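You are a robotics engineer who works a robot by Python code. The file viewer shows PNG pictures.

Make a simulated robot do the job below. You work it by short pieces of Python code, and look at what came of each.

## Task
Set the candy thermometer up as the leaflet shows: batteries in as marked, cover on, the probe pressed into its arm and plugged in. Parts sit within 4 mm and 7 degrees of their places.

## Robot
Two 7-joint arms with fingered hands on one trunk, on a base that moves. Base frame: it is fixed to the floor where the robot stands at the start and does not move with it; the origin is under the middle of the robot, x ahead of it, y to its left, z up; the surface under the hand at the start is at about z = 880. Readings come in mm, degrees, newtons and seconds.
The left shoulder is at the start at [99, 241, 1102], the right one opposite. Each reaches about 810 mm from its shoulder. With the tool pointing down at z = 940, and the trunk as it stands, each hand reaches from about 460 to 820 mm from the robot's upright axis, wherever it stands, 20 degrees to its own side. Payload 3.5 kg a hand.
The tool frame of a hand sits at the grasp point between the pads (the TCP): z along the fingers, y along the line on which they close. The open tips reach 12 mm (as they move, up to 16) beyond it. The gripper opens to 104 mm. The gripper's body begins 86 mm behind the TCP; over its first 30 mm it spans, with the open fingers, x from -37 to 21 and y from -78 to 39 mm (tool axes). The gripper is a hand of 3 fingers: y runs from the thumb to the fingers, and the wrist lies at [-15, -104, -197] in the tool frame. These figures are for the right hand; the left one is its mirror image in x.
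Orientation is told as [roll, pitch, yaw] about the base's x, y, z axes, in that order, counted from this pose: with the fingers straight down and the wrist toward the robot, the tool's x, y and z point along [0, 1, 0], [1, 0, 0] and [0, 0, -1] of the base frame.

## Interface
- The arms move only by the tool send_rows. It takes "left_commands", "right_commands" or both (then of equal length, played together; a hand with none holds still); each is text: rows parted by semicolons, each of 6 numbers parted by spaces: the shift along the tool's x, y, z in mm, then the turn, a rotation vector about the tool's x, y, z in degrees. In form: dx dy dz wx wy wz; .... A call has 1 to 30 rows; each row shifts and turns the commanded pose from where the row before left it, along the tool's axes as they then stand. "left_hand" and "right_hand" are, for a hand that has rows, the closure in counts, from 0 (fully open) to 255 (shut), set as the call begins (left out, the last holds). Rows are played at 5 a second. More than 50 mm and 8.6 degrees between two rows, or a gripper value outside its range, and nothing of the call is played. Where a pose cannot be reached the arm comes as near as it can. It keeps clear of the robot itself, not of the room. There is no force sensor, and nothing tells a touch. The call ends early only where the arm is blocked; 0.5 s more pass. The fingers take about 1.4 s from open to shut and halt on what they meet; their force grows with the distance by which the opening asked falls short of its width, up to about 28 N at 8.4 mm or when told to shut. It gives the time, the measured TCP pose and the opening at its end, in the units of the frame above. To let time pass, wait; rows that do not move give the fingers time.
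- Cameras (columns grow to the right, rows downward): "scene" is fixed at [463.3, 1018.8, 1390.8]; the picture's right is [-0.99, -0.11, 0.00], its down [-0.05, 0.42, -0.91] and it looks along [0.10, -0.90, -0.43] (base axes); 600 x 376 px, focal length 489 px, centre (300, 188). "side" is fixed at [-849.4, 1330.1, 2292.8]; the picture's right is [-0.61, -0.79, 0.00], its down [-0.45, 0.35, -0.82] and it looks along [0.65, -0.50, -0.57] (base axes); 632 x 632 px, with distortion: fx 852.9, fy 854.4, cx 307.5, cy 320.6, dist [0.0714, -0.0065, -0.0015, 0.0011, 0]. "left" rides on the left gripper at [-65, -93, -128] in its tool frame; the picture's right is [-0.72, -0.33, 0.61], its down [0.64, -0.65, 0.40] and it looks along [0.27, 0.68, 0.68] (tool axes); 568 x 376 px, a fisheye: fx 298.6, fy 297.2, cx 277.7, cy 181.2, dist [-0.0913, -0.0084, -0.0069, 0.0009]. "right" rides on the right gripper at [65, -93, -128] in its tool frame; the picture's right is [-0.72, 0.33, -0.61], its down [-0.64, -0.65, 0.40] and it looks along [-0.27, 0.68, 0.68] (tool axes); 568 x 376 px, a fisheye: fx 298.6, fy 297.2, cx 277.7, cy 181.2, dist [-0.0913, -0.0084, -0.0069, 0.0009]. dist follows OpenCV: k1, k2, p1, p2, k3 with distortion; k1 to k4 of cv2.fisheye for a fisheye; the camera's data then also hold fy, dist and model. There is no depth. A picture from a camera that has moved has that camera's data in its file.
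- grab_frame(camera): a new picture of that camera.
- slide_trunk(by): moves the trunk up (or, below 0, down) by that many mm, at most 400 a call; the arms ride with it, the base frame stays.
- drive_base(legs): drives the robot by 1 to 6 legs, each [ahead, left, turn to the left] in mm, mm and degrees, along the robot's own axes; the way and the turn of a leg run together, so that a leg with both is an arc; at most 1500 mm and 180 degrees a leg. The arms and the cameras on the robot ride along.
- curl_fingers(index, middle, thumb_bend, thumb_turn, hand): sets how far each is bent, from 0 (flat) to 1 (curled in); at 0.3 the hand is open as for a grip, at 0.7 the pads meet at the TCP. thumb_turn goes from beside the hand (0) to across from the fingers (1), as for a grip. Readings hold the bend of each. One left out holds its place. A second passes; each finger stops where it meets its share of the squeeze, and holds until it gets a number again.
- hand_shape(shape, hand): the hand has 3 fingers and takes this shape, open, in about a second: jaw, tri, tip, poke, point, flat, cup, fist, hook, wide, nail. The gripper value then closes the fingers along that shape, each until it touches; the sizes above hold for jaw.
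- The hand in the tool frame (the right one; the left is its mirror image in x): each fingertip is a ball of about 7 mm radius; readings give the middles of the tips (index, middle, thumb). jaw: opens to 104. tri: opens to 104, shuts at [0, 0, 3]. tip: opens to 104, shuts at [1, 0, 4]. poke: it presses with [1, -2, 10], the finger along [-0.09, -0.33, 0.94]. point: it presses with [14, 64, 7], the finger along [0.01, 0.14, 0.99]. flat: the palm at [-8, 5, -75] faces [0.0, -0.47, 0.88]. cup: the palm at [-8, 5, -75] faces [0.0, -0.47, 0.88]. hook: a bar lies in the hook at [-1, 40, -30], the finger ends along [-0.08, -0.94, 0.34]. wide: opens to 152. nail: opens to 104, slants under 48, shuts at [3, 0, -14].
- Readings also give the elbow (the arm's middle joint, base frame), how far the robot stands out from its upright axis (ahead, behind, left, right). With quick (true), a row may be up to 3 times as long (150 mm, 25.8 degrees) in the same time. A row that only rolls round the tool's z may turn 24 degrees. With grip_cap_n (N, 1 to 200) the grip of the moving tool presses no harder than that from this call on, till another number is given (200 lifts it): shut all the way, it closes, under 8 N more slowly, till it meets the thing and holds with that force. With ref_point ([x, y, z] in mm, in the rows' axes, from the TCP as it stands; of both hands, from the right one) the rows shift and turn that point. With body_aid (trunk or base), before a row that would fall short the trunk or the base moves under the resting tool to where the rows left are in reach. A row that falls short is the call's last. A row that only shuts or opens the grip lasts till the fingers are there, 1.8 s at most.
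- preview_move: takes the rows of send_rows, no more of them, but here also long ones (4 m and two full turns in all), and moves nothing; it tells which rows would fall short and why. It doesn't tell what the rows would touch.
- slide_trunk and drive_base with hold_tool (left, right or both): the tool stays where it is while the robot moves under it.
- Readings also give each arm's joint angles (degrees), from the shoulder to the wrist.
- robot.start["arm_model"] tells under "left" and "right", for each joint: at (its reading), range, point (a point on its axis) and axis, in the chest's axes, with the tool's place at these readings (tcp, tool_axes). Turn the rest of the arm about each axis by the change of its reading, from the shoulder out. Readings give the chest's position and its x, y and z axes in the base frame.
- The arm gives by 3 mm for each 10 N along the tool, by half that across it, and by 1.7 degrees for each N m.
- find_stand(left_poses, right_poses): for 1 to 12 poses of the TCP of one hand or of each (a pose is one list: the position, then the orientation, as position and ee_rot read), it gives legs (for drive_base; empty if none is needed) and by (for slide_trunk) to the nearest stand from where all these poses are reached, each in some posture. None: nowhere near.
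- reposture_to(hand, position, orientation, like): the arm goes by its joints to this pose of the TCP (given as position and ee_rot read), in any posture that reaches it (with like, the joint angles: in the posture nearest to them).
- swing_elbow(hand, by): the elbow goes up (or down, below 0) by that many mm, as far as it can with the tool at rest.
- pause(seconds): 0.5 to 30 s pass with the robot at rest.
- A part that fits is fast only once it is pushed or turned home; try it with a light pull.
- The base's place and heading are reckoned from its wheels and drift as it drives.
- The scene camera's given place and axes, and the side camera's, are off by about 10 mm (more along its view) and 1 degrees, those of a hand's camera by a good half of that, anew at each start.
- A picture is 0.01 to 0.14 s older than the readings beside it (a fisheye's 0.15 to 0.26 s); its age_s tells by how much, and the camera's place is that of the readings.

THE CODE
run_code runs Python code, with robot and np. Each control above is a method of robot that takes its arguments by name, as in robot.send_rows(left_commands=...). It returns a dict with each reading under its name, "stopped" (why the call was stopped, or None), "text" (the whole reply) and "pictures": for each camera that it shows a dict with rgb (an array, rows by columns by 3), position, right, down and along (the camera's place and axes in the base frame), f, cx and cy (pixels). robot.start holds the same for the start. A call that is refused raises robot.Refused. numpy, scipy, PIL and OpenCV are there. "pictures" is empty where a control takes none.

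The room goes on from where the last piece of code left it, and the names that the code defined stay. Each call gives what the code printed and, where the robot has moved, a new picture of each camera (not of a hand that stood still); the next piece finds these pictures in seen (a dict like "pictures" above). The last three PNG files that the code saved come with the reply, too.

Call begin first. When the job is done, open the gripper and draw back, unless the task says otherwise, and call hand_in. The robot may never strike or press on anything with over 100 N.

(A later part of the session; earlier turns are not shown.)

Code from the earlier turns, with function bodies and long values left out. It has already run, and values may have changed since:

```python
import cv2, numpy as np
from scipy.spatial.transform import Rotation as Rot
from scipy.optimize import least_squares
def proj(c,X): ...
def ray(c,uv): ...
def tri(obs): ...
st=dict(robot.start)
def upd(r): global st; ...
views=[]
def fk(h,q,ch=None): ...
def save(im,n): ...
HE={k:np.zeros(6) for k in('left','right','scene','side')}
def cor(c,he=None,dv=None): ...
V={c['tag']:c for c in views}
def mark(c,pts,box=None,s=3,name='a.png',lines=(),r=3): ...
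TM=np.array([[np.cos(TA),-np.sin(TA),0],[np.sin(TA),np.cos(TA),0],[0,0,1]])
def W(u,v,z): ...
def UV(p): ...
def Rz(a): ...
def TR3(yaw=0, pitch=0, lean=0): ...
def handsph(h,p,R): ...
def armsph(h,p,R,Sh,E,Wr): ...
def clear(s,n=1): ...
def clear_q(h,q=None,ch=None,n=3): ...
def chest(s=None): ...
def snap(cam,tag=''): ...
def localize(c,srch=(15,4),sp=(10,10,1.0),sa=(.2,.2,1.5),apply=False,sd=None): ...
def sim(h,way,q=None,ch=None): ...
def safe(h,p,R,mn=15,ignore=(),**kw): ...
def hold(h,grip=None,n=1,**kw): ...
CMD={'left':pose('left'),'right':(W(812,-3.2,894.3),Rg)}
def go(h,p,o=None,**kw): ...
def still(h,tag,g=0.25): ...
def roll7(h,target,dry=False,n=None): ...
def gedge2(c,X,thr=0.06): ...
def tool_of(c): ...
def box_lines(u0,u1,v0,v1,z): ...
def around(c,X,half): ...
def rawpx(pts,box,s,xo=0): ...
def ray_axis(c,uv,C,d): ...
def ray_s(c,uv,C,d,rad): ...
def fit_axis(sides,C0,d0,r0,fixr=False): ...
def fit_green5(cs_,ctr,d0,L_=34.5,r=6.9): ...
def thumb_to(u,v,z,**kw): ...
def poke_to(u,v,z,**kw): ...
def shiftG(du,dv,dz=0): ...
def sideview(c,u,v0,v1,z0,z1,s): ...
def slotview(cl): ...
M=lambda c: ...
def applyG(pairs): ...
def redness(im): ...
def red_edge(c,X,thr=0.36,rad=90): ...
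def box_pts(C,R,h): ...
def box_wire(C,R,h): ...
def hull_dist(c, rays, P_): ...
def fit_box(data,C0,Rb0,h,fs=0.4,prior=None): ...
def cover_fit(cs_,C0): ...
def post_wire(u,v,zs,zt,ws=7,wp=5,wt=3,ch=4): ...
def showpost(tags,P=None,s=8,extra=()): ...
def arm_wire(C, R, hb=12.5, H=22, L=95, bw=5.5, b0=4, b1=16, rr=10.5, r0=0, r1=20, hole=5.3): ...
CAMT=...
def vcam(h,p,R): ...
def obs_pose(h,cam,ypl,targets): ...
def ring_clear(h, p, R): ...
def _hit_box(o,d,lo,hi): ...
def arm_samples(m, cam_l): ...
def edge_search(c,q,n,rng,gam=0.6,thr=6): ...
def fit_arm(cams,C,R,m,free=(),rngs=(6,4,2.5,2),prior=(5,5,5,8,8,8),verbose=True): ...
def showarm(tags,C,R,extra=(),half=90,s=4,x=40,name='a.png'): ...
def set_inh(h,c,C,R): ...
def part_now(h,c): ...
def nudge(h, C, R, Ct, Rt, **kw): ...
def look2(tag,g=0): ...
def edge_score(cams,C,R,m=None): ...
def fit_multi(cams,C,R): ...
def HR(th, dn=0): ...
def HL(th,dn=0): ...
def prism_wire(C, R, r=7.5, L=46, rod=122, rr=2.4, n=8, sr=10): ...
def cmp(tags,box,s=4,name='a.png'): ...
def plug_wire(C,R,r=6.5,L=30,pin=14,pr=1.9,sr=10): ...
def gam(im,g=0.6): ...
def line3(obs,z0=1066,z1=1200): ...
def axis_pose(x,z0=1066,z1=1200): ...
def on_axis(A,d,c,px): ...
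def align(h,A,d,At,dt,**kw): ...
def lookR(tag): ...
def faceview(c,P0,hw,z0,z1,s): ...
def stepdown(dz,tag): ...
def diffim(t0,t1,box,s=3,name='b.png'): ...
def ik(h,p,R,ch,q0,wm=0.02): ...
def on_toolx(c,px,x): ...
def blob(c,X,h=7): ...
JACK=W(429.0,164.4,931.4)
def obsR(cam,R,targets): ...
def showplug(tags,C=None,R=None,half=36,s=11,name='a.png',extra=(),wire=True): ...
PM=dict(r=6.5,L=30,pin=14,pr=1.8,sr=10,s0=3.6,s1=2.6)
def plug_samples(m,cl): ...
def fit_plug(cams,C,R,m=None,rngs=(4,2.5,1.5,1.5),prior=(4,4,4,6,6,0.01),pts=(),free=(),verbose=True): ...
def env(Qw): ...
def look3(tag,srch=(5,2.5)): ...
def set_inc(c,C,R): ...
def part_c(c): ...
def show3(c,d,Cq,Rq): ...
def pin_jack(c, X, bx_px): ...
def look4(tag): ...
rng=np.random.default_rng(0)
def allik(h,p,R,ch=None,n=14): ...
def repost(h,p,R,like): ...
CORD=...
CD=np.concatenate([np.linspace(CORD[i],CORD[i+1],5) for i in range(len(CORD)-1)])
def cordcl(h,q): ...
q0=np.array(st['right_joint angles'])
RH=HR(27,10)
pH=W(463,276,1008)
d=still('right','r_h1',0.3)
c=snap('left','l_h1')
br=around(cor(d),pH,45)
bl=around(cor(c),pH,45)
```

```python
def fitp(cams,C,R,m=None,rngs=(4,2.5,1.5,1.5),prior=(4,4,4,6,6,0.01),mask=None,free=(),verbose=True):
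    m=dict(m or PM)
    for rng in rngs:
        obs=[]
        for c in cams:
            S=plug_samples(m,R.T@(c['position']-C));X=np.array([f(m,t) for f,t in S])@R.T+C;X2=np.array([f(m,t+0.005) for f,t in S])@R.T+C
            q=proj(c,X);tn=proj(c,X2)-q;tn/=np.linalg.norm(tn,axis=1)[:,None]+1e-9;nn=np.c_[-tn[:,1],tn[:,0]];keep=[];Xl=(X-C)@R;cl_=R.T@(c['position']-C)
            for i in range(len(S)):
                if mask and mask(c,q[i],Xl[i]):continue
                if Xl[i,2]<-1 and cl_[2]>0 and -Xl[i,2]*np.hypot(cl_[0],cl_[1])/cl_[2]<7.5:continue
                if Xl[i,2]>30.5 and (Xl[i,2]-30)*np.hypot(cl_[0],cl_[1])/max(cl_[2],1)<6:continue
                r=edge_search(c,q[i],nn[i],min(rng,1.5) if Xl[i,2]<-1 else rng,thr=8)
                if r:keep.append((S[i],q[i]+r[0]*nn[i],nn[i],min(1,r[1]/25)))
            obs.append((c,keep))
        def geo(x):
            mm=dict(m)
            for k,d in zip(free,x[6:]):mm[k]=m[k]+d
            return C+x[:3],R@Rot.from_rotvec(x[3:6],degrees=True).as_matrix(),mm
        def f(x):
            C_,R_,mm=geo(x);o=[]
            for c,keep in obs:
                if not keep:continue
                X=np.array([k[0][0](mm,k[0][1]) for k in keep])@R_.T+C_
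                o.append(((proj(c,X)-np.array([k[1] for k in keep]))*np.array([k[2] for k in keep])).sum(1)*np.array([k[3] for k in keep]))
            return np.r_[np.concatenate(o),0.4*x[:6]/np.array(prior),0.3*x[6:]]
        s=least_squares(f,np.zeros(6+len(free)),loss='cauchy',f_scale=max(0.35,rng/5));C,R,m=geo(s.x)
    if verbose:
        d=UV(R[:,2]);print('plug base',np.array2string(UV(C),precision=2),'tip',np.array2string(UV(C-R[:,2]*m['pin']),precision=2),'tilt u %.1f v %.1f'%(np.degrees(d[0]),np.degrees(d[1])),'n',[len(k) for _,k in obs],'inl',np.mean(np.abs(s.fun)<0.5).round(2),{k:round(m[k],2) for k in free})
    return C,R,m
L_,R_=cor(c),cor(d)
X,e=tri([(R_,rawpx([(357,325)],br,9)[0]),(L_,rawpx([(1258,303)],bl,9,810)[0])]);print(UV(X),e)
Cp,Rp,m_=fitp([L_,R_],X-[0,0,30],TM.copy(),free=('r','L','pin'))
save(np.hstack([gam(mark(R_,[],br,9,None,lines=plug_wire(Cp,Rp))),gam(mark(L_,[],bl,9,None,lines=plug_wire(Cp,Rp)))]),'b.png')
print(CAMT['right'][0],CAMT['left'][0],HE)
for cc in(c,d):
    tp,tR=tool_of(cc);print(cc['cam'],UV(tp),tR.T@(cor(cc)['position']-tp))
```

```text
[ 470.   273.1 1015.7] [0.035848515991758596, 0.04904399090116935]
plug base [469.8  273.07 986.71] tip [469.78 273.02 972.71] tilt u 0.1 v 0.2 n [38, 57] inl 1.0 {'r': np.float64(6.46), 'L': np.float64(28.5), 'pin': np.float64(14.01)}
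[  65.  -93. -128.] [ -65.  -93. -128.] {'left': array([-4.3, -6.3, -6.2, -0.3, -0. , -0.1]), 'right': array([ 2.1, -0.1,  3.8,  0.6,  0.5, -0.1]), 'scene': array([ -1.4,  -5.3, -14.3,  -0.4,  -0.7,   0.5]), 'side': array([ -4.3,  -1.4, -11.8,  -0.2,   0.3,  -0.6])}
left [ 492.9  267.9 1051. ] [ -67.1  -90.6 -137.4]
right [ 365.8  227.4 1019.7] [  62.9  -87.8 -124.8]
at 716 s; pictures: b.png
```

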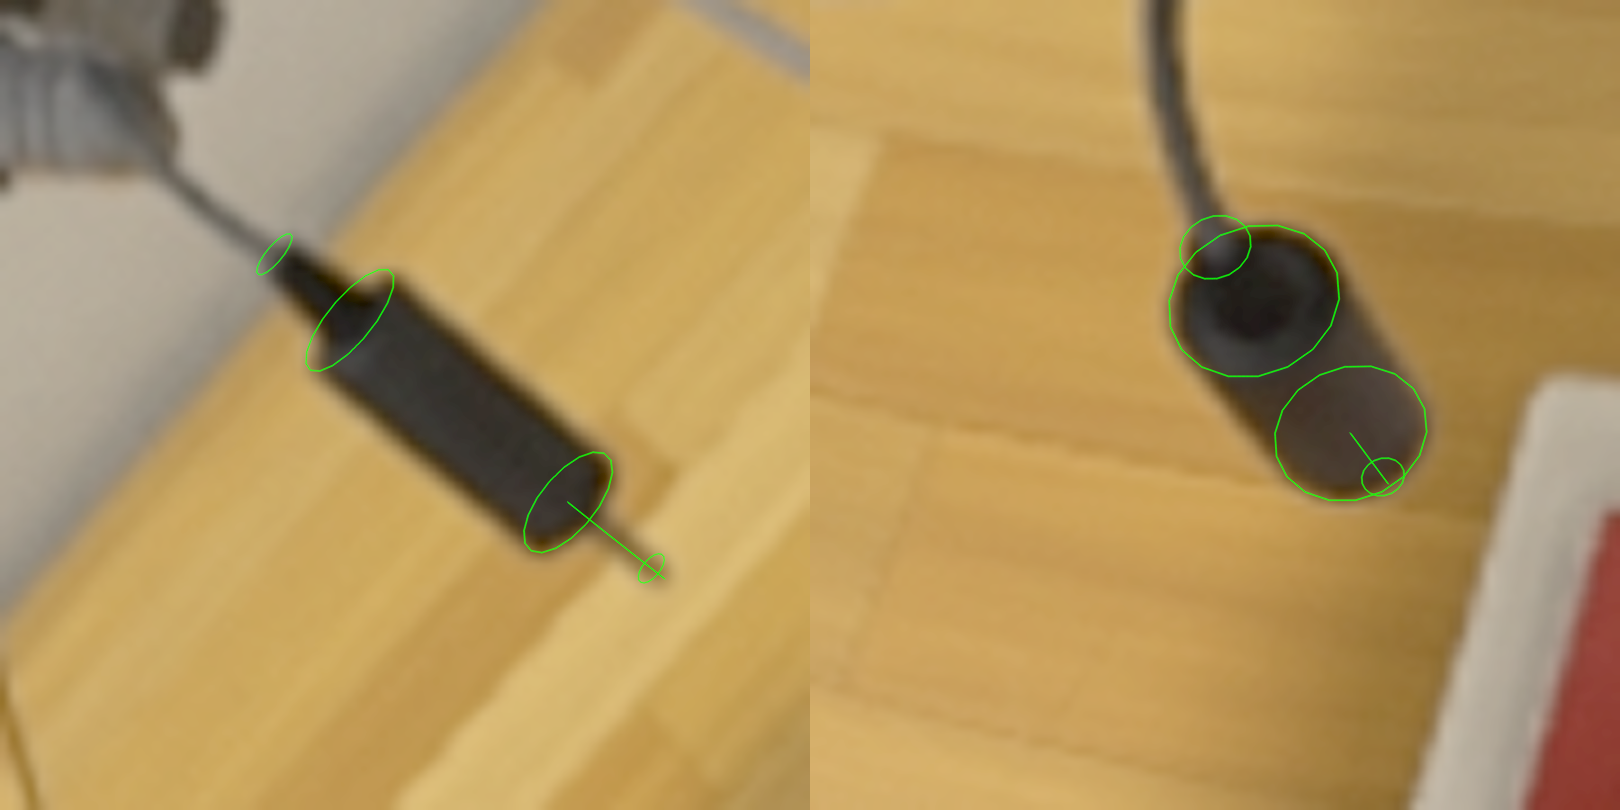

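```python
PM['L']=28.6;PM['r']=6.45
for h in('left','right'):
    o=np.array([v['tR'].T@(cor(dict(v,dv=np.zeros(6)))['position']-v['tp']) for v in views if v['cam']==h and 'tp' in v]);print(h,len(o),o.mean(0),o.std(0))
    if h=='right':CR=o.mean(0)
    else:CL=o.mean(0)
def toolc(c):
    tp,tR=tool_of(c);return cor(c)['position']-tR@(CR if c['cam']=='right' else CL),tR
def intool(d,C,R):
    tp,tR=toolc(d);b=tR.T@(C-tp);a=tR.T@R[:,2]
    print('axis in tool',a.round(3),' '.join('x%.1f:(s%.1f y%.1f z%.1f)'%(x,(x-b[0])/a[0],*(b+a*(x-b[0])/a[0])[1:]) for x in(6.5,0,-10.6)))
pG=Cp+[0,0,17.6]-RH[:,2]*1.8
off=toolc(d)[0]-CMD['right'][0];print(UV(off))
safe('right',pG-RH[:,2]*60-off+RH[:,1]*-8,RH,mn=30,step=15,grip=182)
safe('right',pG-RH[:,2]*25-off,RH,mn=30,step=8)
d=still('right','r_h2',0);c=snap('left','l_h2')
localize(c,srch=(6,3),sp=(5,5,1));localize(d,srch=(6,3),sp=(5,5,1))
L_,R_=cor(c),cor(d)
Cp,Rp,_=fitp([L_,R_],Cp,Rp,rngs=(3,2,1.5),prior=(2,2,2,3,3,.01));intool(d,Cp,Rp)
tp,tR=toolc(d);tips=[tp+tR@np.array(x) for x in st['right_fingertips']];print(st['right_fingertips'])
br=around(R_,pG,70);bl=around(L_,pG,70)
save(np.hstack([gam(mark(R_,tips,br,6,None,lines=plug_wire(Cp,Rp,L=28.6))),gam(mark(L_,tips,bl,6,None,lines=plug_wire(Cp,Rp,L=28.6)))]),'b.png')
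```

```text
left 115 [ -67.2  -90.6 -137.7] [1.  0.8 0.8]
right 121 [  61.7  -88.7 -127.1] [1.  1.1 0.9]
[2.5 1.6 1.7]
right uvz [ 409.6  251.4 1013.1] ypl [-63.   -0.1  80. ] w 29.8 J [ 27.  -2. -56.  95. 122.  74. -28.] elb [ 43.  21. 971.] [(71, 'body', 'fing'), (103, 'post', 'fing'), (106, 'beam', 'fing')]
right uvz [ 445.7  259.4 1007.5] ypl [-63.   -0.1  80.1] w 29.8 J [ 37.  -2. -61.  86. 128.  76. -21.] elb [ 85.  22. 992.] [(65, 'body', 'fing'), (93, 'post', 'fing'), (98, 'beam', 'fing')]
  joints differ from the prediction by 6.544636565940657
loc n 23 med 0.14 duvz [-0.55  1.09 -0.24] rot [-0.08 -0.11  0.1 ]
loc n 36 med 0.11 duvz [1.   2.17 0.35] rot [ 0.05 -0.04  0.35]
plug base [469.45 273.08 986.72] tip [469.45 273.12 972.72] tilt u 0.0 v -0.2 n [38, 42] inl 0.9 {}
axis in tool [ 1.   0.  -0.2] x6.5:(s24.7 y0.0 z26.2) x0.0:(s18.1 y0.0 z27.3) x-10.6:(s7.3 y0.0 z29.2)
[[5.9, 21.7, 4.2], [-11.7, 21.5, 4.0], [0.3, -22.6, 2.9]]
at 720 s; pictures: scene, right, side, b.png
```

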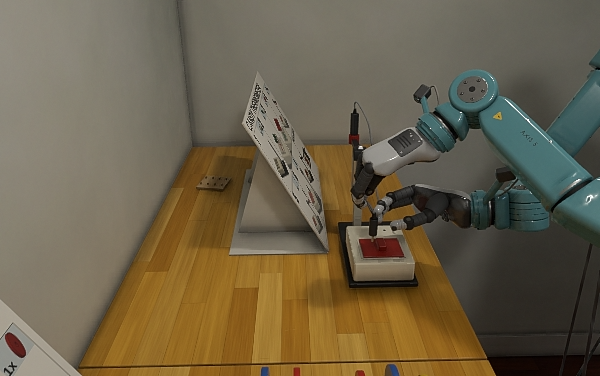

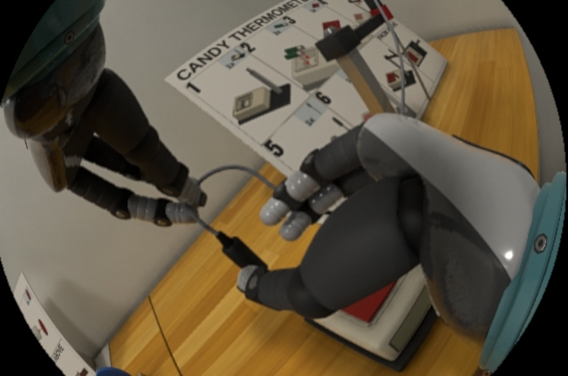

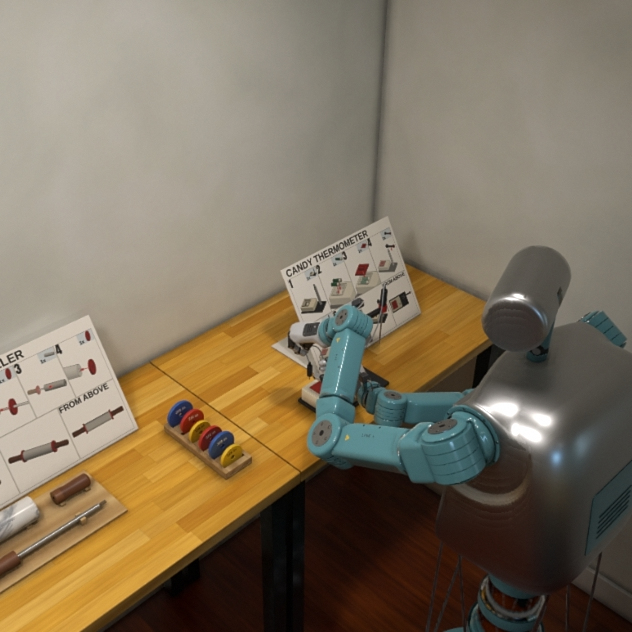

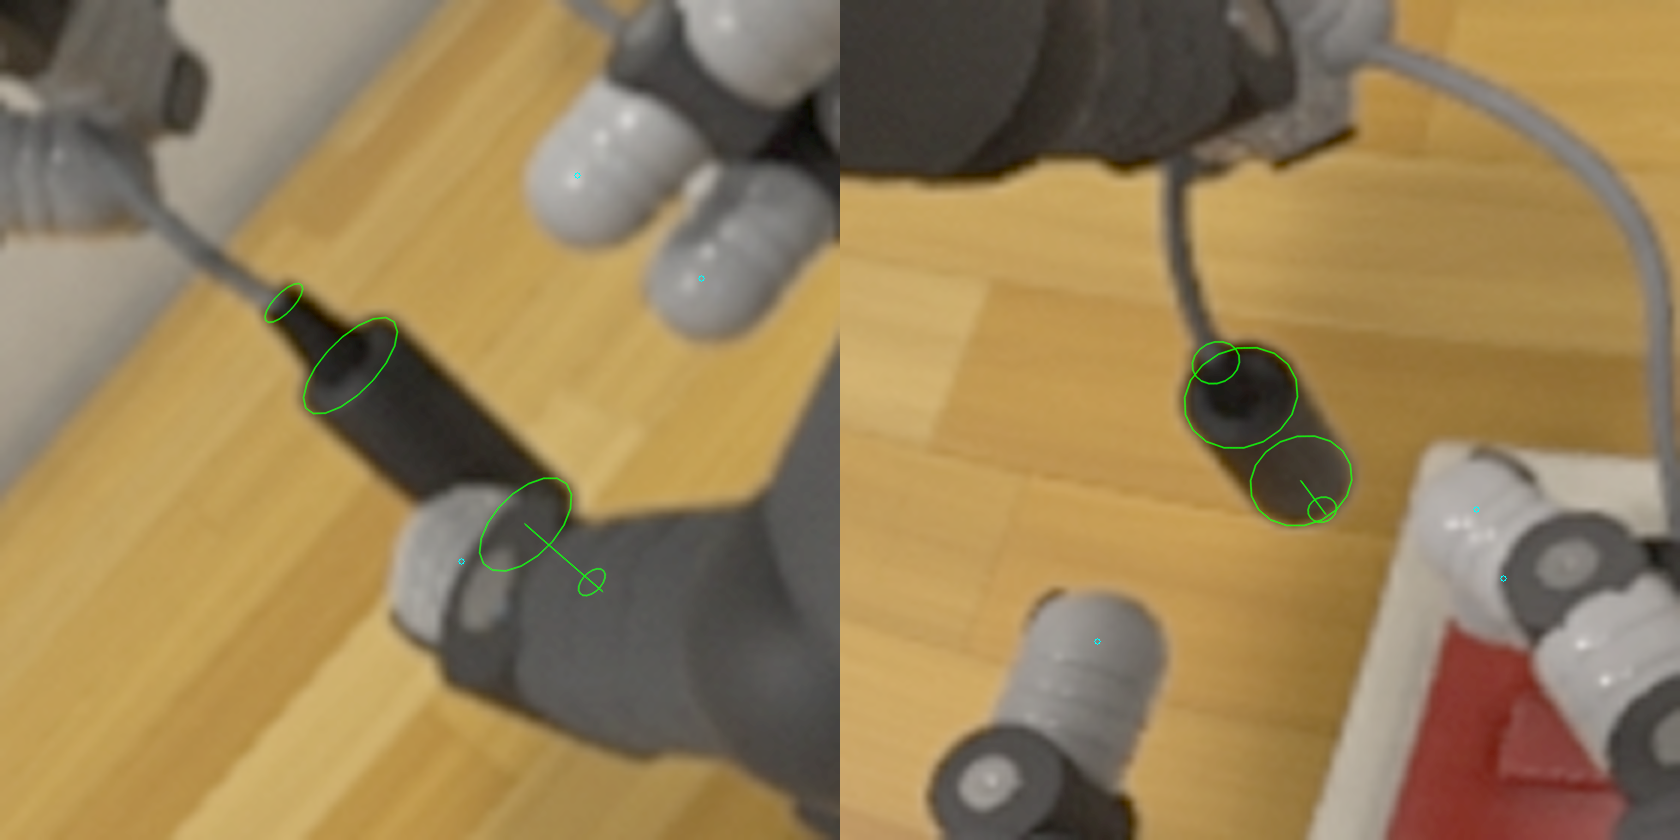

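```python
RH=HR(27,6)
pG=Cp+[0,0,17.9]-RH[:,2]*2.0+RH[:,1]*0.4
off=toolc(d)[0]-CMD['right'][0];print(UV(off))
safe('right',pG-off,RH,mn=30,step=6,grip=196)
def lookh(tag,show_=True,half=60):
    global Cp,Rp,c,d,L_,R_
    d=still('right',tag+'R',0);c=snap('left',tag+'L')
    localize(c,srch=(6,3),sp=(5,5,1));localize(d,srch=(6,3),sp=(5,5,1))
    L_,R_=cor(c),cor(d)
    tp,tR=toolc(d);tips=[tp+tR@np.array(x) for x in st['right_fingertips']];print(st['right_fingertips'],st['right_gripper_width'])
    def mask(cc,q,Xl):
        sph=[(t,8.5) for t in tips]+[(tips[2]+tR@np.array([0,-0.4,-0.92])*k,9.5) for k in(8,16,24,32)]+[(tips[j]+tR@np.array([0,0.6,-0.8])*k,8.5) for k in(8,16) for j in(0,1)]
        r_=ray(cc,q);r_=r_/np.linalg.norm(r_)
        return any(np.linalg.norm(np.cross(x-cc['position'],r_))<rr for x,rr in sph)
    globals()['mask_']=mask
    Cp,Rp,_=fitp([L_,R_],Cp,Rp,rngs=(3,2,1.5),prior=(2,2,2,4,4,.01),mask=mask);intool(d,Cp,Rp)
    br=around(R_,Cp+[0,0,12],half);bl=around(L_,Cp+[0,0,12],half);s=840//(2*half)
    save(np.hstack([gam(mark(R_,tips,br,s,None,lines=plug_wire(Cp,Rp,L=28.6))),gam(mark(L_,tips,bl,s,None,lines=plug_wire(Cp,Rp,L=28.6)))]),'b.png')
lookh('h3')
```

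```text
[1.1 1.2 2.1]
right uvz [ 467.2  272.4 1005.2] ypl [-63.1   0.3  84. ] w 24.5 J [ 44.  -2. -68.  76. 131.  76.  -8.] elb [ 114.   26. 1015.] [(52, 'body', 'palm'), (83, 'table', 'flange'), (96, 'post', 'fing')]
  joints differ from the prediction by 7.237591207772141
loc n 22 med 0.14 duvz [-0.26  1.31 -0.29] rot [-0.13 -0.13  0.  ]
loc n 32 med 0.11 duvz [0.85 2.21 1.01] rot [-0.09 -0.08  0.42]
[[6.3, 18.2, 4.2], [-11.0, 19.5, 4.0], [0.3, -20.1, 3.1]] 24.5
plug base [469.88 273.28 986.37] tip [469.87 273.19 972.37] tilt u 0.0 v 0.4 n [38, 33] inl 0.92 {}
axis in tool [ 1.  -0.  -0.1] x6.5:(s25.5 y0.8 z0.8) x0.0:(s19.0 y0.8 z1.4) x-10.6:(s8.3 y0.9 z2.5)
at 722 s; pictures: scene, right, side, b.png
```

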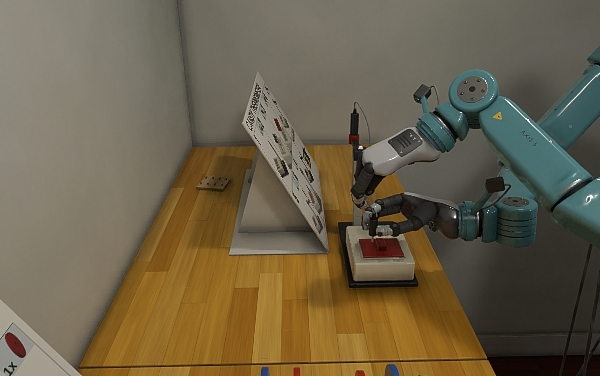

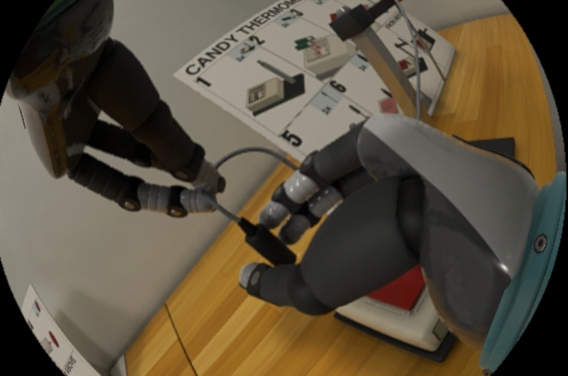

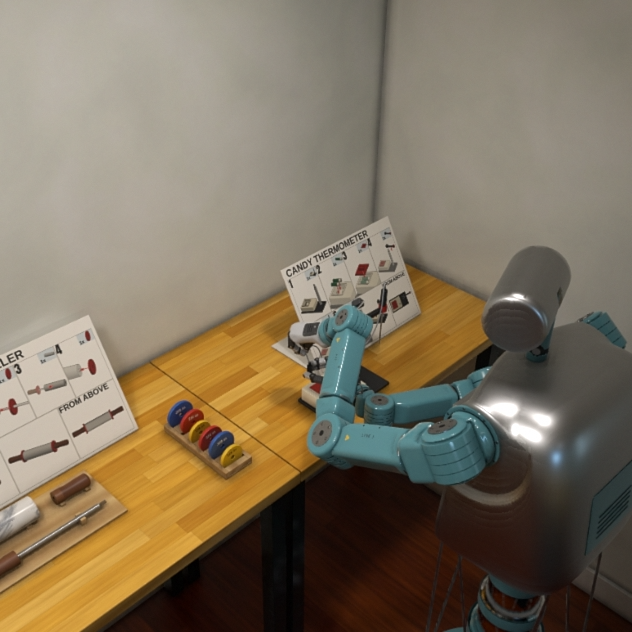

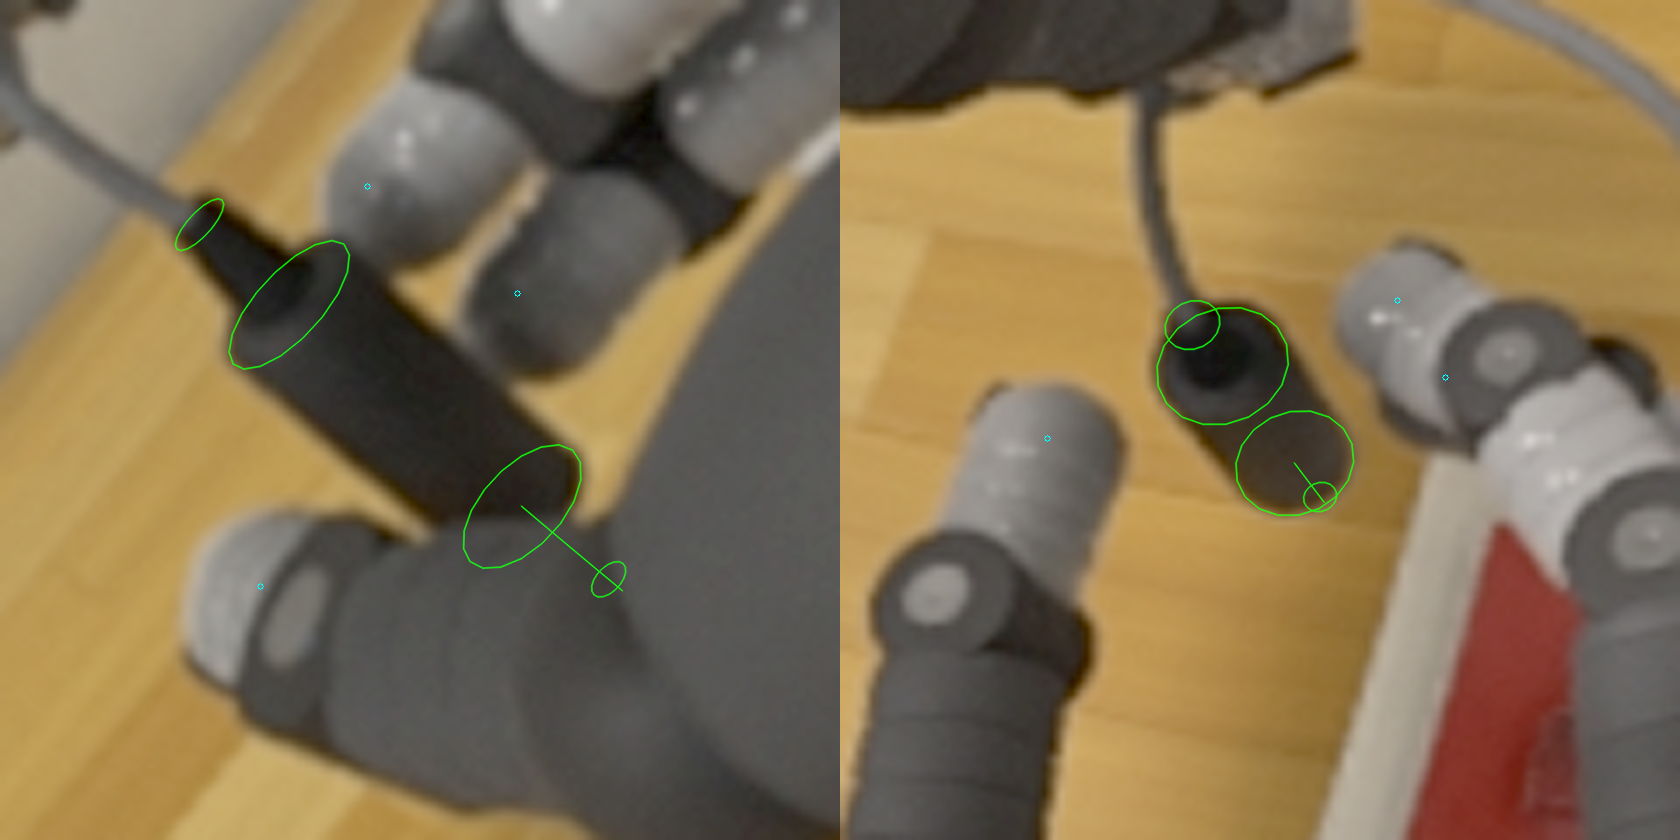

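```python
go('right',CMD['right'][0]+RH@np.array([-1.2,1.1,0]),RH,gain=0)
hold('right',255,1,grip_cap_n=16)
lookh('h4')
```

```text
right uvz [ 466.   270.6 1001.4] ypl [-63.1   0.3  84. ] w 24.5 J [ 44.  -2. -68.  76. 131.  76.  -8.] elb [ 112.   31. 1014.] [(49, 'body', 'palm'), (80, 'table', 'flange'), (95, 'post', 'fing')]
right w 8.6 [[6.1, 10.7, 4.9], [-10.4, 9.9, 4.1], [0.5, -13.4, 2.8]]
loc n 22 med 0.13 duvz [-0.37  1.24 -0.28] rot [-0.1  -0.13  0.03]
loc n 32 med 0.16 duvz [-0.02  2.32  2.05] rot [ 0.04 -0.04  0.39]
[[6.1, 10.7, 4.9], [-10.4, 9.9, 4.1], [0.5, -13.4, 2.8]] 8.2
plug base [469.27 275.68 986.69] tip [469.06 277.07 972.76] tilt u 0.8 v -5.7 n [9, 14] inl 0.97 {}
axis in tool [ 1.   0.1 -0.1] x6.5:(s22.9 y-0.2 z1.2) x0.0:(s16.3 y-0.8 z2.1) x-10.6:(s5.6 y-1.7 z3.5)
at 724 s; pictures: scene, right, side, b.png
```

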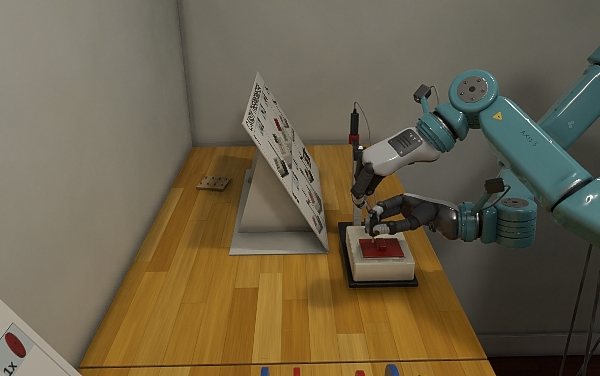

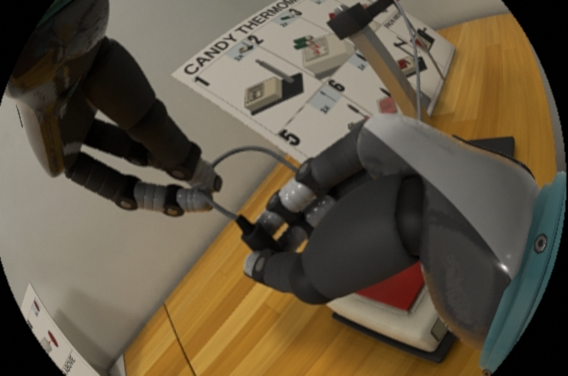

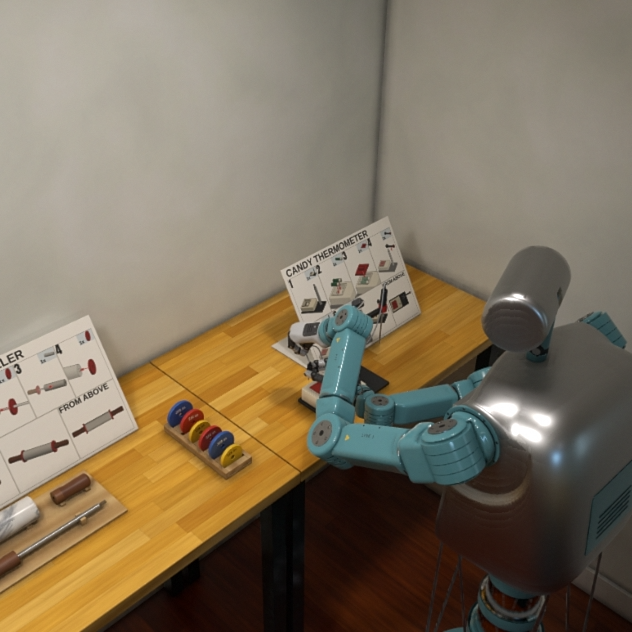

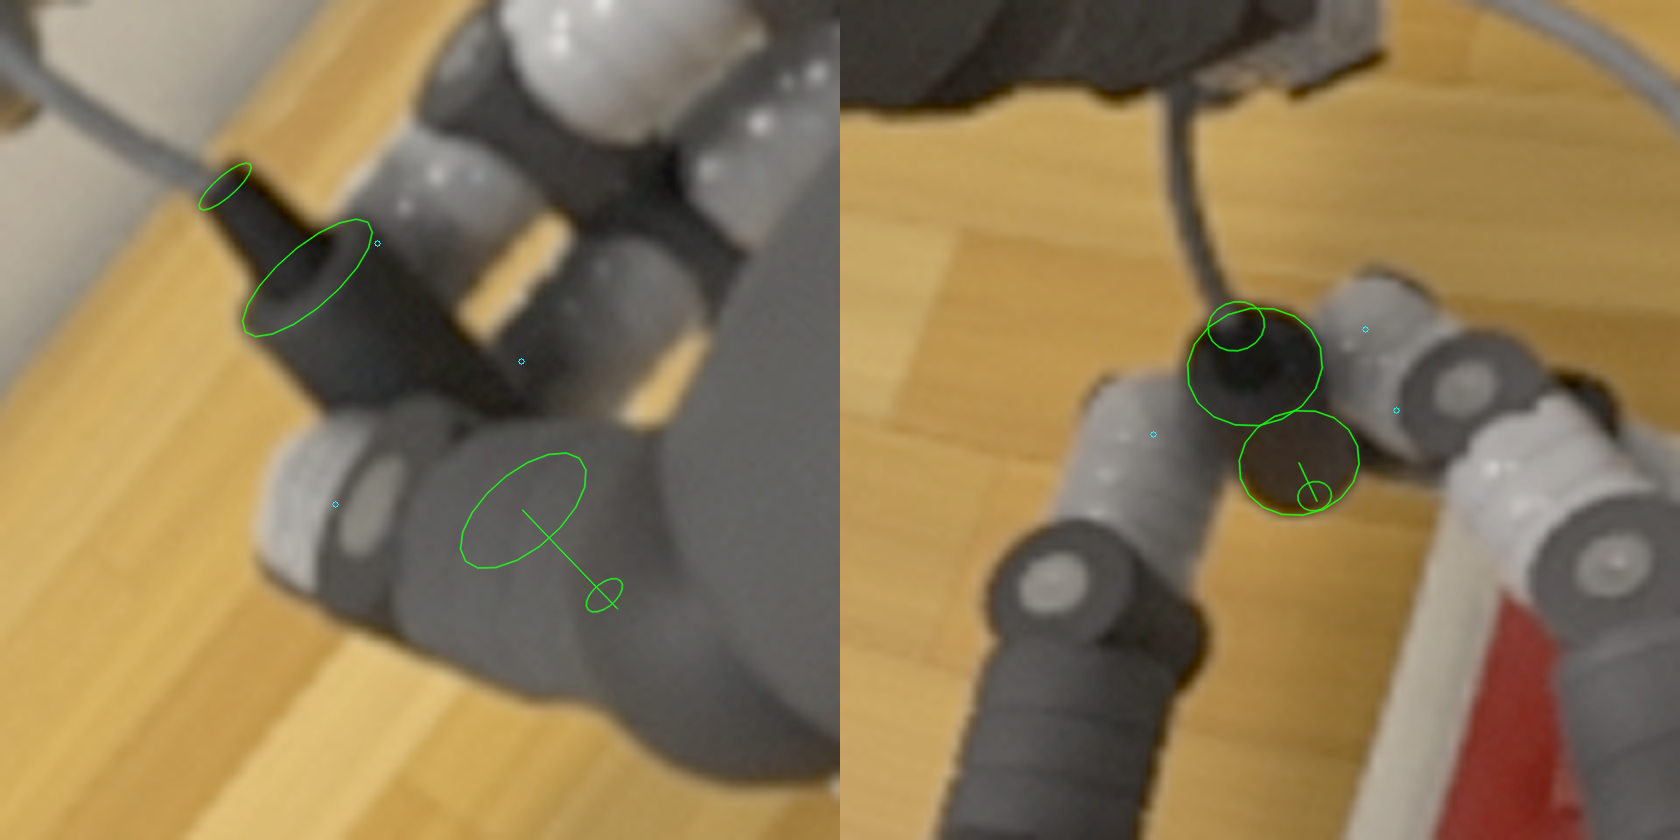

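```python
set_inc(d,Cp,Rp)
upd(robot.pause(seconds=2));d2=snap('right','h5R');c2=snap('left','h5L');print(st['right_gripper_width'],st['right_fingertips'])
a=gam(np.hstack([cv2.resize(V[t]['rgb'][205:285,220:300],None,fx=8,fy=8,interpolation=cv2.INTER_CUBIC) for t in('h4R','h5R')]));save(a,'a.png')
print(np.abs(V['h4R']['rgb'][215:255,235:275].astype(float)-V['h5R']['rgb'][215:255,235:275]).mean())
```

```text
8.1 [[6.1, 10.7, 4.9], [-10.4, 9.9, 4.1], [0.5, -13.4, 2.8]]
1.6666666666666667
at 726 s; pictures: scene, side, a.png
```

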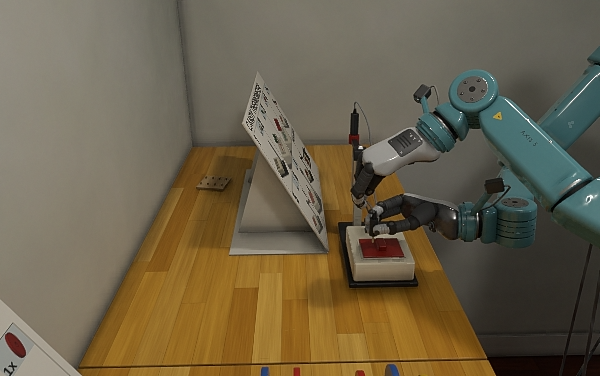

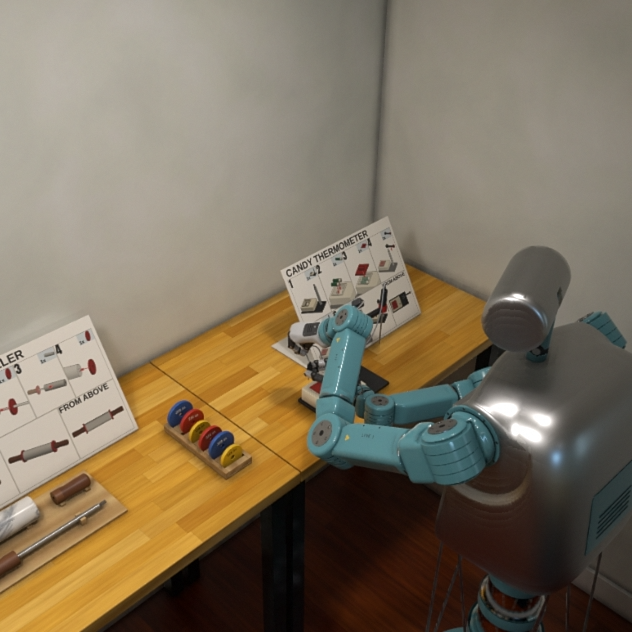

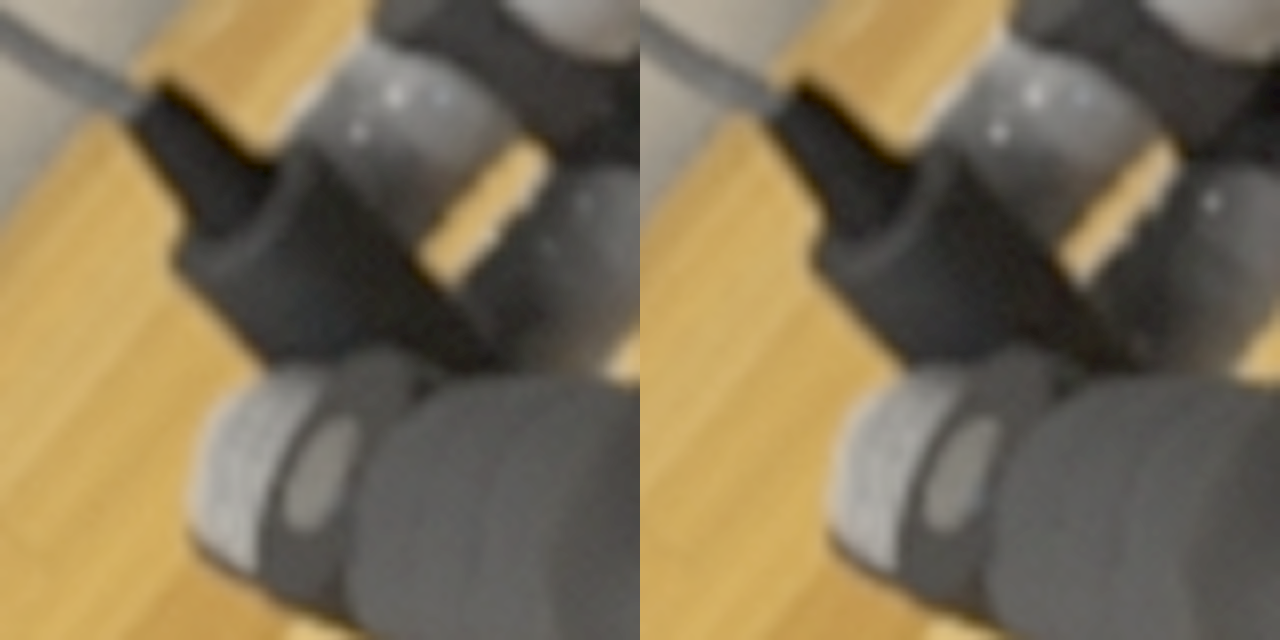

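```python
hold('left',195,1)
safe('left',CMD['left'][0]+TM@[8,15,35],CMD['left'][1],mn=30,step=8)
d=snap('right','h6R')
# right hand at the jack
RJ=HR(35,6);pJ=JACK+[0,0,32]
qJ,_,_=ik('right',pJ,RJ,chest(),st['right_joint angles']);p_,R__,pts,_=fk('right',qJ)
def fullsph(h,p,R,pts=None):
    s=armsph(h,p,R,pts[1],pts[3],pts[5]) if pts is not None else handsph(h,p,R)
    s['tips']=[(p+R@np.array([0,y,z]),r_) for y,z,r_ in((12,0,19),(-14,0,12),(28,-22,20),(-24,-22,14))];return s
SR=[x for k,v in fullsph('right',p_,R__,pts).items() for x in v];SRx=np.array([x for x,_ in SR]);SRr=np.array([r_ for _,r_ in SR])
def hh(s):
    S=[x for v in s.values() for x in v];X=np.array([x for x,_ in S]);r_=np.array([r_ for _,r_ in S])
    return (np.linalg.norm(X[:,None]-SRx[None],axis=2)-r_[:,None]-SRr[None]).min()
cand=[]
for k in range(9000):
    hd=rng.uniform(40,160);el=rng.uniform(20,45);ds=rng.uniform(90,190);ypl=(rng.uniform(-110,30),rng.uniform(-70,20),rng.uniform(-100,10));R=TR3(*ypl)
    cam=JACK+TM@(ds*np.array([np.cos(np.radians(hd))*np.cos(np.radians(el)),np.sin(np.radians(hd))*np.cos(np.radians(el)),np.sin(np.radians(el))]))
    p=cam-R@CL;vc=vcam('left',p,R)
    if (JACK-cam)@vc['along']<0.3*ds:continue
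    q=proj(vc,JACK)[0]
    if not(345<q[0]<505 and 70<q[1]<335 and np.hypot(q[0]-278,q[1]-181)<245):continue
    s=fullsph('left',p,R);cl=clear(s,1)[0]
    if cl[0]<18 or hh(s)<30:continue
    cand.append((hd,el,ds,ypl,p,R,q,cl))
print(len(cand));good=[]
for cnd in sorted(cand,key=lambda x:x[2])[:150]:
    hd,el,ds,ypl,p,R,q,cl=cnd;qq,e,m=ik('left',p,R,chest(),st['left_joint angles'])
    if e>1 or m<10:continue
    pts=fk('left',qq)[2];s=fullsph('left',p,R,pts)
    if clear(s,1)[0][0]<18 or hh(s)<30:continue
    good.append(cnd+(qq,m))
for g in sorted(good,key=lambda x:x[0]):print('hd %.0f el %.0f d %.0f'%g[:3],np.round(g[3]),UV(g[4]).round(),g[6].round(),g[7],g[8].round(),round(g[9]))
```

```text
left w 24.5 [[-6.3, 19.9, 4.2], [11.2, 20.1, 4.9], [0.1, -20.4, 2.7]]
left uvz [ 499.8  283.8 1085.5] ypl [ 35.1  -7.  -25. ] w 24.3 J [ 67.   8. -48.  87.   9. -94.  86.] elb [ 193.  492. 1117.] [(156, 'beam', 'fing'), (158, 'post', 'fing'), (172, 'body', 'fing')]
59
hd 93 el 24 d 184 [-63. -41.  10.] [569. 239. 972.] [504.  87.] (43, 'leaf', 'tips') [  79.    8. -101.   29.   14.   33.   62.] 27
hd 100 el 27 d 181 [-56. -38.   9.] [558. 250. 969.] [501.  91.] (43, 'body', 'fing') [ 63.  14. -55.  51. 108. -24. -69.] 37
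hd 108 el 32 d 186 [-60. -52. -14.] [ 495.  178. 1010.] [441. 296.] (49, 'post', 'tips') [ 71.   9. -76.  36.  -9.  47.  79.] 32
hd 108 el 38 d 189 [-75. -48.  -1.] [ 488.  165. 1022.] [446. 296.] (32, 'beam', 'tips') [ 80.  10. -94.  40.   5.  44.  72.] 33
hd 108 el 38 d 148 [-39. -50. -26.] [529. 164. 993.] [472. 312.] (37, 'leaf', 'tips') [ 68.   4. -72.  31.  -5.  36.  79.] 27
hd 111 el 22 d 169 [-51. -51. -12.] [511. 199. 972.] [451. 220.] (19, 'body', 'tips') [ 63.  13. -69.  44. -11.  33.  73.] 36
hd 113 el 24 d 164 [-48. -43.   8.] [535. 244. 966.] [491. 117.] (24, 'body', 'tips') [ 55.  19. -57.  66.  81. -10. -39.] 42
hd 114 el 29 d 172 [-19. -45. -38.] [518. 216. 974.] [466. 277.] (23, 'body', 'tips') [ 58.  18. -67.  57.   3.  16.  77.] 41
hd 115 el 29 d 190 [-40. -57. -25.] [ 496.  204. 1014.] [452. 304.] (58, 'body', 'fing') [ 61.  19. -67.  57.  -1.  29.  71.] 42
hd 116 el 31 d 142 [-63. -60.   3.] [ 515.  165. 1015.] [489. 286.] (43, 'body', 'cam') [ 63.  10. -67.  46.  -2.  32.  55.] 33
hd 116 el 26 d 130 [-58. -59.  -9.] [506. 147. 990.] [442. 291.] (27, 'body', 'cam') [ 66.   0. -71.  25.  -1.  47.  61.] 23
hd 116 el 34 d 150 [-34. -41. -12.] [533. 214. 963.] [493. 210.] (21, 'body', 'tips') [ 56.  14. -56.  61.  84. -12. -29.] 37
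hd 118 el 21 d 134 [-49. -67.  -3.] [ 523.  188. 1007.] [500. 257.] (21, 'body', 'cam') [ 54.   8. -53.  48.  -2.  32.  46.] 31
hd 119 el 37 d 160 [-37. -47. -23.] [511. 179. 988.] [446. 297.] (35, 'body', 'tips') [ 67.  15. -77.  55.   1.  17.  76.] 38
hd 120 el 24 d 187 [-11. -63. -46.] [ 500.  230. 1022.] [473. 326.] (56, 'body', 'fing') [ 46.  16. -47.  63.   0.  27.  59.] 39
hd 121 el 21 d 187 [  0. -46. -68.] [484. 211. 985.] [393. 332.] (23, 'body', 'fing') [ 50.  16. -60.  55.  15.  31.  73.] 39
hd 122 el 32 d 112 [-62. -44.  10.] [530. 154. 964.] [459. 213.] (21, 'body', 'tips') [ 70.   8. -83.  46.   0.  15.  59.] 31
hd 123 el 37 d 171 [-49. -51. -14.] [ 492.  169. 1009.] [431. 317.] (40, 'post', 'tips') [ 68.  17. -78.  60.   1.  20.  71.] 40
hd 123 el 22 d 189 [-53. -66.  -2.] [ 482.  217. 1028.] [472. 287.] (65, 'body', 'fing') [ 49.  21. -54.  70.  -3.  24.  51.] 44
hd 128 el 31 d 117 [-39. -51.  -8.] [530. 173. 970.] [467. 255.] (21, 'body', 'tips') [ 60.  11. -68.  55.  20.   9.  38.] 34
hd 128 el 44 d 159 [-41. -44.   2.] [ 526.  205. 1006.] [505. 254.] (51, 'leaf', 'tips') [ 57.  16. -57.  74.  30. -15.  18.] 39
hd 128 el 44 d 175 [-58. -29.   7.] [497. 187. 984.] [435. 224.] (35, 'body', 'tips') [ 65.  16. -65.  70.  67. -28. -18.] 39
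hd 129 el 42 d 131 [-39. -52.  -7.] [532. 175. 999.] [491. 302.] (37, 'leaf', 'tips') [ 60.  13. -65.  62.  38.   3.  19.] 36
hd 130 el 37 d 144 [-56. -56.  -2.] [ 501.  150. 1014.] [448. 333.] (26, 'post', 'tips') [ 62.  13. -69.  59.  -3.  18.  59.] 36
hd 132 el 26 d 159 [-18. -58. -33.] [496. 196. 998.] [435. 315.] (39, 'body', 'fing') [ 45.  14. -50.  68.   4.  13.  51.] 37
hd 132 el 23 d 183 [-12. -55. -31.] [486. 239. 991.] [462. 272.] (36, 'body', 'fing') [ 37.  17. -42.  81.  19.   2.  31.] 40
hd 133 el 31 d 173 [-54. -49.   4.] [ 484.  189. 1001.] [438. 267.] (48, 'body', 'tips') [ 52.  19. -56.  77.  87. -10. -42.] 42
hd 136 el 26 d 184 [  4. -50. -32.] [485. 274. 984.] [500. 252.] (30, 'body', 'tips') [ 31.  17. -40.  90. -39. -19.  86.] 40
hd 137 el 27 d 186 [-25. -35.   6.] [476. 288. 960.] [465. 107.] (19, 'body', 'tips') [ 46.  25. -56.  96.  -4. -43.  48.] 48
hd 137 el 27 d 167 [  6. -51. -53.] [489. 212. 992.] [418. 335.] (33, 'body', 'fing') [ 34.   9. -37.  74.   2.   7.  52.] 32
hd 138 el 27 d 160 [-39. -57.   2.] [ 495.  212. 1006.] [474. 259.] (51, 'body', 'tips') [ 43.  17. -49.  82. -23.  -6.  60.] 40
hd 139 el 42 d 186 [-16. -26.  -7.] [479. 263. 968.] [468. 186.] (18, 'body', 'tips') [ 50.  21. -54.  93.  11. -50.  48.] 44
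hd 140 el 34 d 179 [-36. -43.   0.] [484. 221. 993.] [452. 234.] (41, 'body', 'tips') [ 49.  21. -55.  88.   9. -24.  37.] 44
hd 142 el 43 d 163 [-19. -36. -20.] [494. 201. 971.] [422. 280.] (20, 'body', 'tips') [ 52.  17. -59.  80.  12. -25.  52.] 40
hd 142 el 24 d 144 [-15. -52.  -4.] [501. 257. 975.] [502. 188.] (21, 'body', 'tips') [ 41.  18. -55.  86. -43. -31.  83.] 41
hd 143 el 37 d 183 [-31. -53.  -4.] [ 486.  217. 1027.] [475. 294.] (73, 'body', 'tips') [ 46.  20. -54.  91. -15. -20.  60.] 43
hd 144 el 32 d 146 [  6. -52. -32.] [506. 239. 986.] [484. 297.] (32, 'body', 'tips') [ 36.  12. -45.  82. -54. -22. 100.] 35
hd 147 el 27 d 189 [ 21. -42. -60.] [460. 231. 982.] [397. 323.] (26, 'body', 'fing') [ 22.   5. -30.  87. -51.  -7. 103.] 28
at 729 s; pictures: scene, left, side
```

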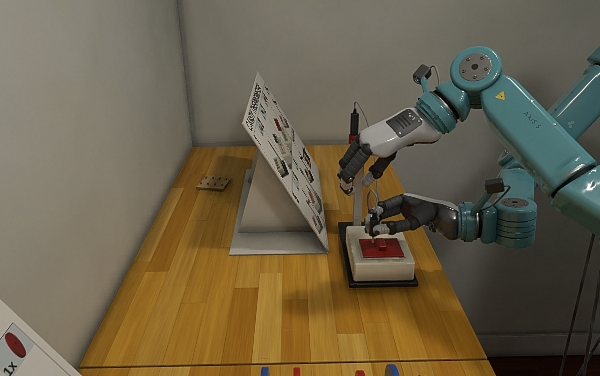

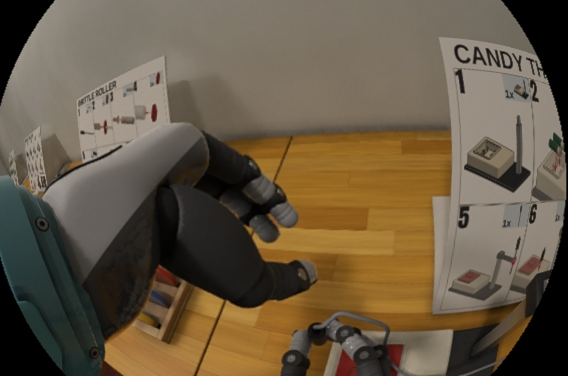

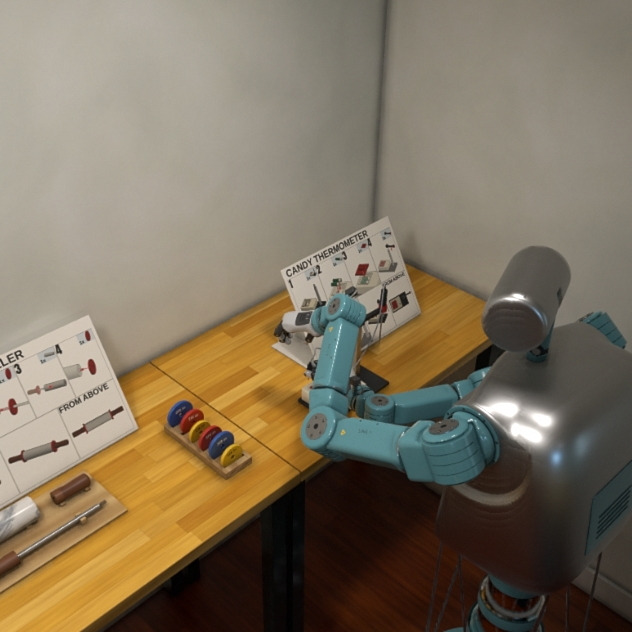

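```python
d=snap('right','h7R');localize(d,srch=(6,3),sp=(5,5,1))
Cp,Rp=part_c(d);print(UV(Cp),UV(Rp[:,2]))
def aim(Cp,Rp,tip,dyaw=0,full=1.0):
    # commanded right pose that stands the plug upright with its tip at `tip`
    p,R=CMD['right'];a=Rp[:,2];v=np.cross(a,[0,0,1.]);D=Rz(dyaw)@Rot.from_rotvec(full*v/np.linalg.norm(v)*np.arcsin(np.linalg.norm(v))).as_matrix()
    t0=Cp-a*14;return tip+D@(p-t0),D@R
p1,R1=aim(Cp,Rp,W(425,215,975),4);p2,R2=aim(Cp,Rp,JACK+[0,0,25],8)
sim('right',[(p1,R1),(p2,R2),(p2-[0,0,39],R2)])
safe('right',p1,R1,mn=20,step=10,astep=3)
d=snap('right','h8R');save(cv2.resize(gam(d['rgb']),None,fx=2,fy=2,interpolation=cv2.INTER_CUBIC),'a.png')
cs=snap('scene','s_h8');save(gam(mark(cor(cs),[],around(cor(cs),W(435,175,990),70),6,None)),'b.png')
```

```text
loc n 33 med 0.14 duvz [0.03 2.39 2.12] rot [ 0.05 -0.02  0.35]
[469.3 275.7 986.7] [ 0.  -0.1  1. ]
 sim [ 423.1  210.9 1005.2] [ 40.  14. -70.  98. 131.  78. -16.] err 0 elb [  91.  -59. 1000.] min (50, 'body', 'palm') end [(62, 'post', 'fing'), (63, 'body', 'fing')]
 sim [427.3 160.1 986.6] [ 38.  25. -70. 102. 132.  69. -11.] err 0 elb [  78. -116. 1009.] min (36, 'post', 'fing') end [(36, 'post', 'fing'), (45, 'body', 'fing')]
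 sim [427.3 160.1 947.6] [ 36.  24. -72.  95. 127.  67.  -4.] err 0 elb [  71. -107. 1001.] min (12, 'body', 'fing') end [(12, 'body', 'fing'), (36, 'post', 'fing')]
right uvz [ 421.8  211.8 1004.4] ypl [-59.   -5.3  82.1] w 8.1 J [ 40.  14. -71.  98. 131.  78. -16.] elb [  91.  -59. 1000.] [(63, 'body', 'fing'), (64, 'post', 'fing'), (73, 'beam', 'fing')]
at 731 s; pictures: scene, right, side, a.png, b.png
```

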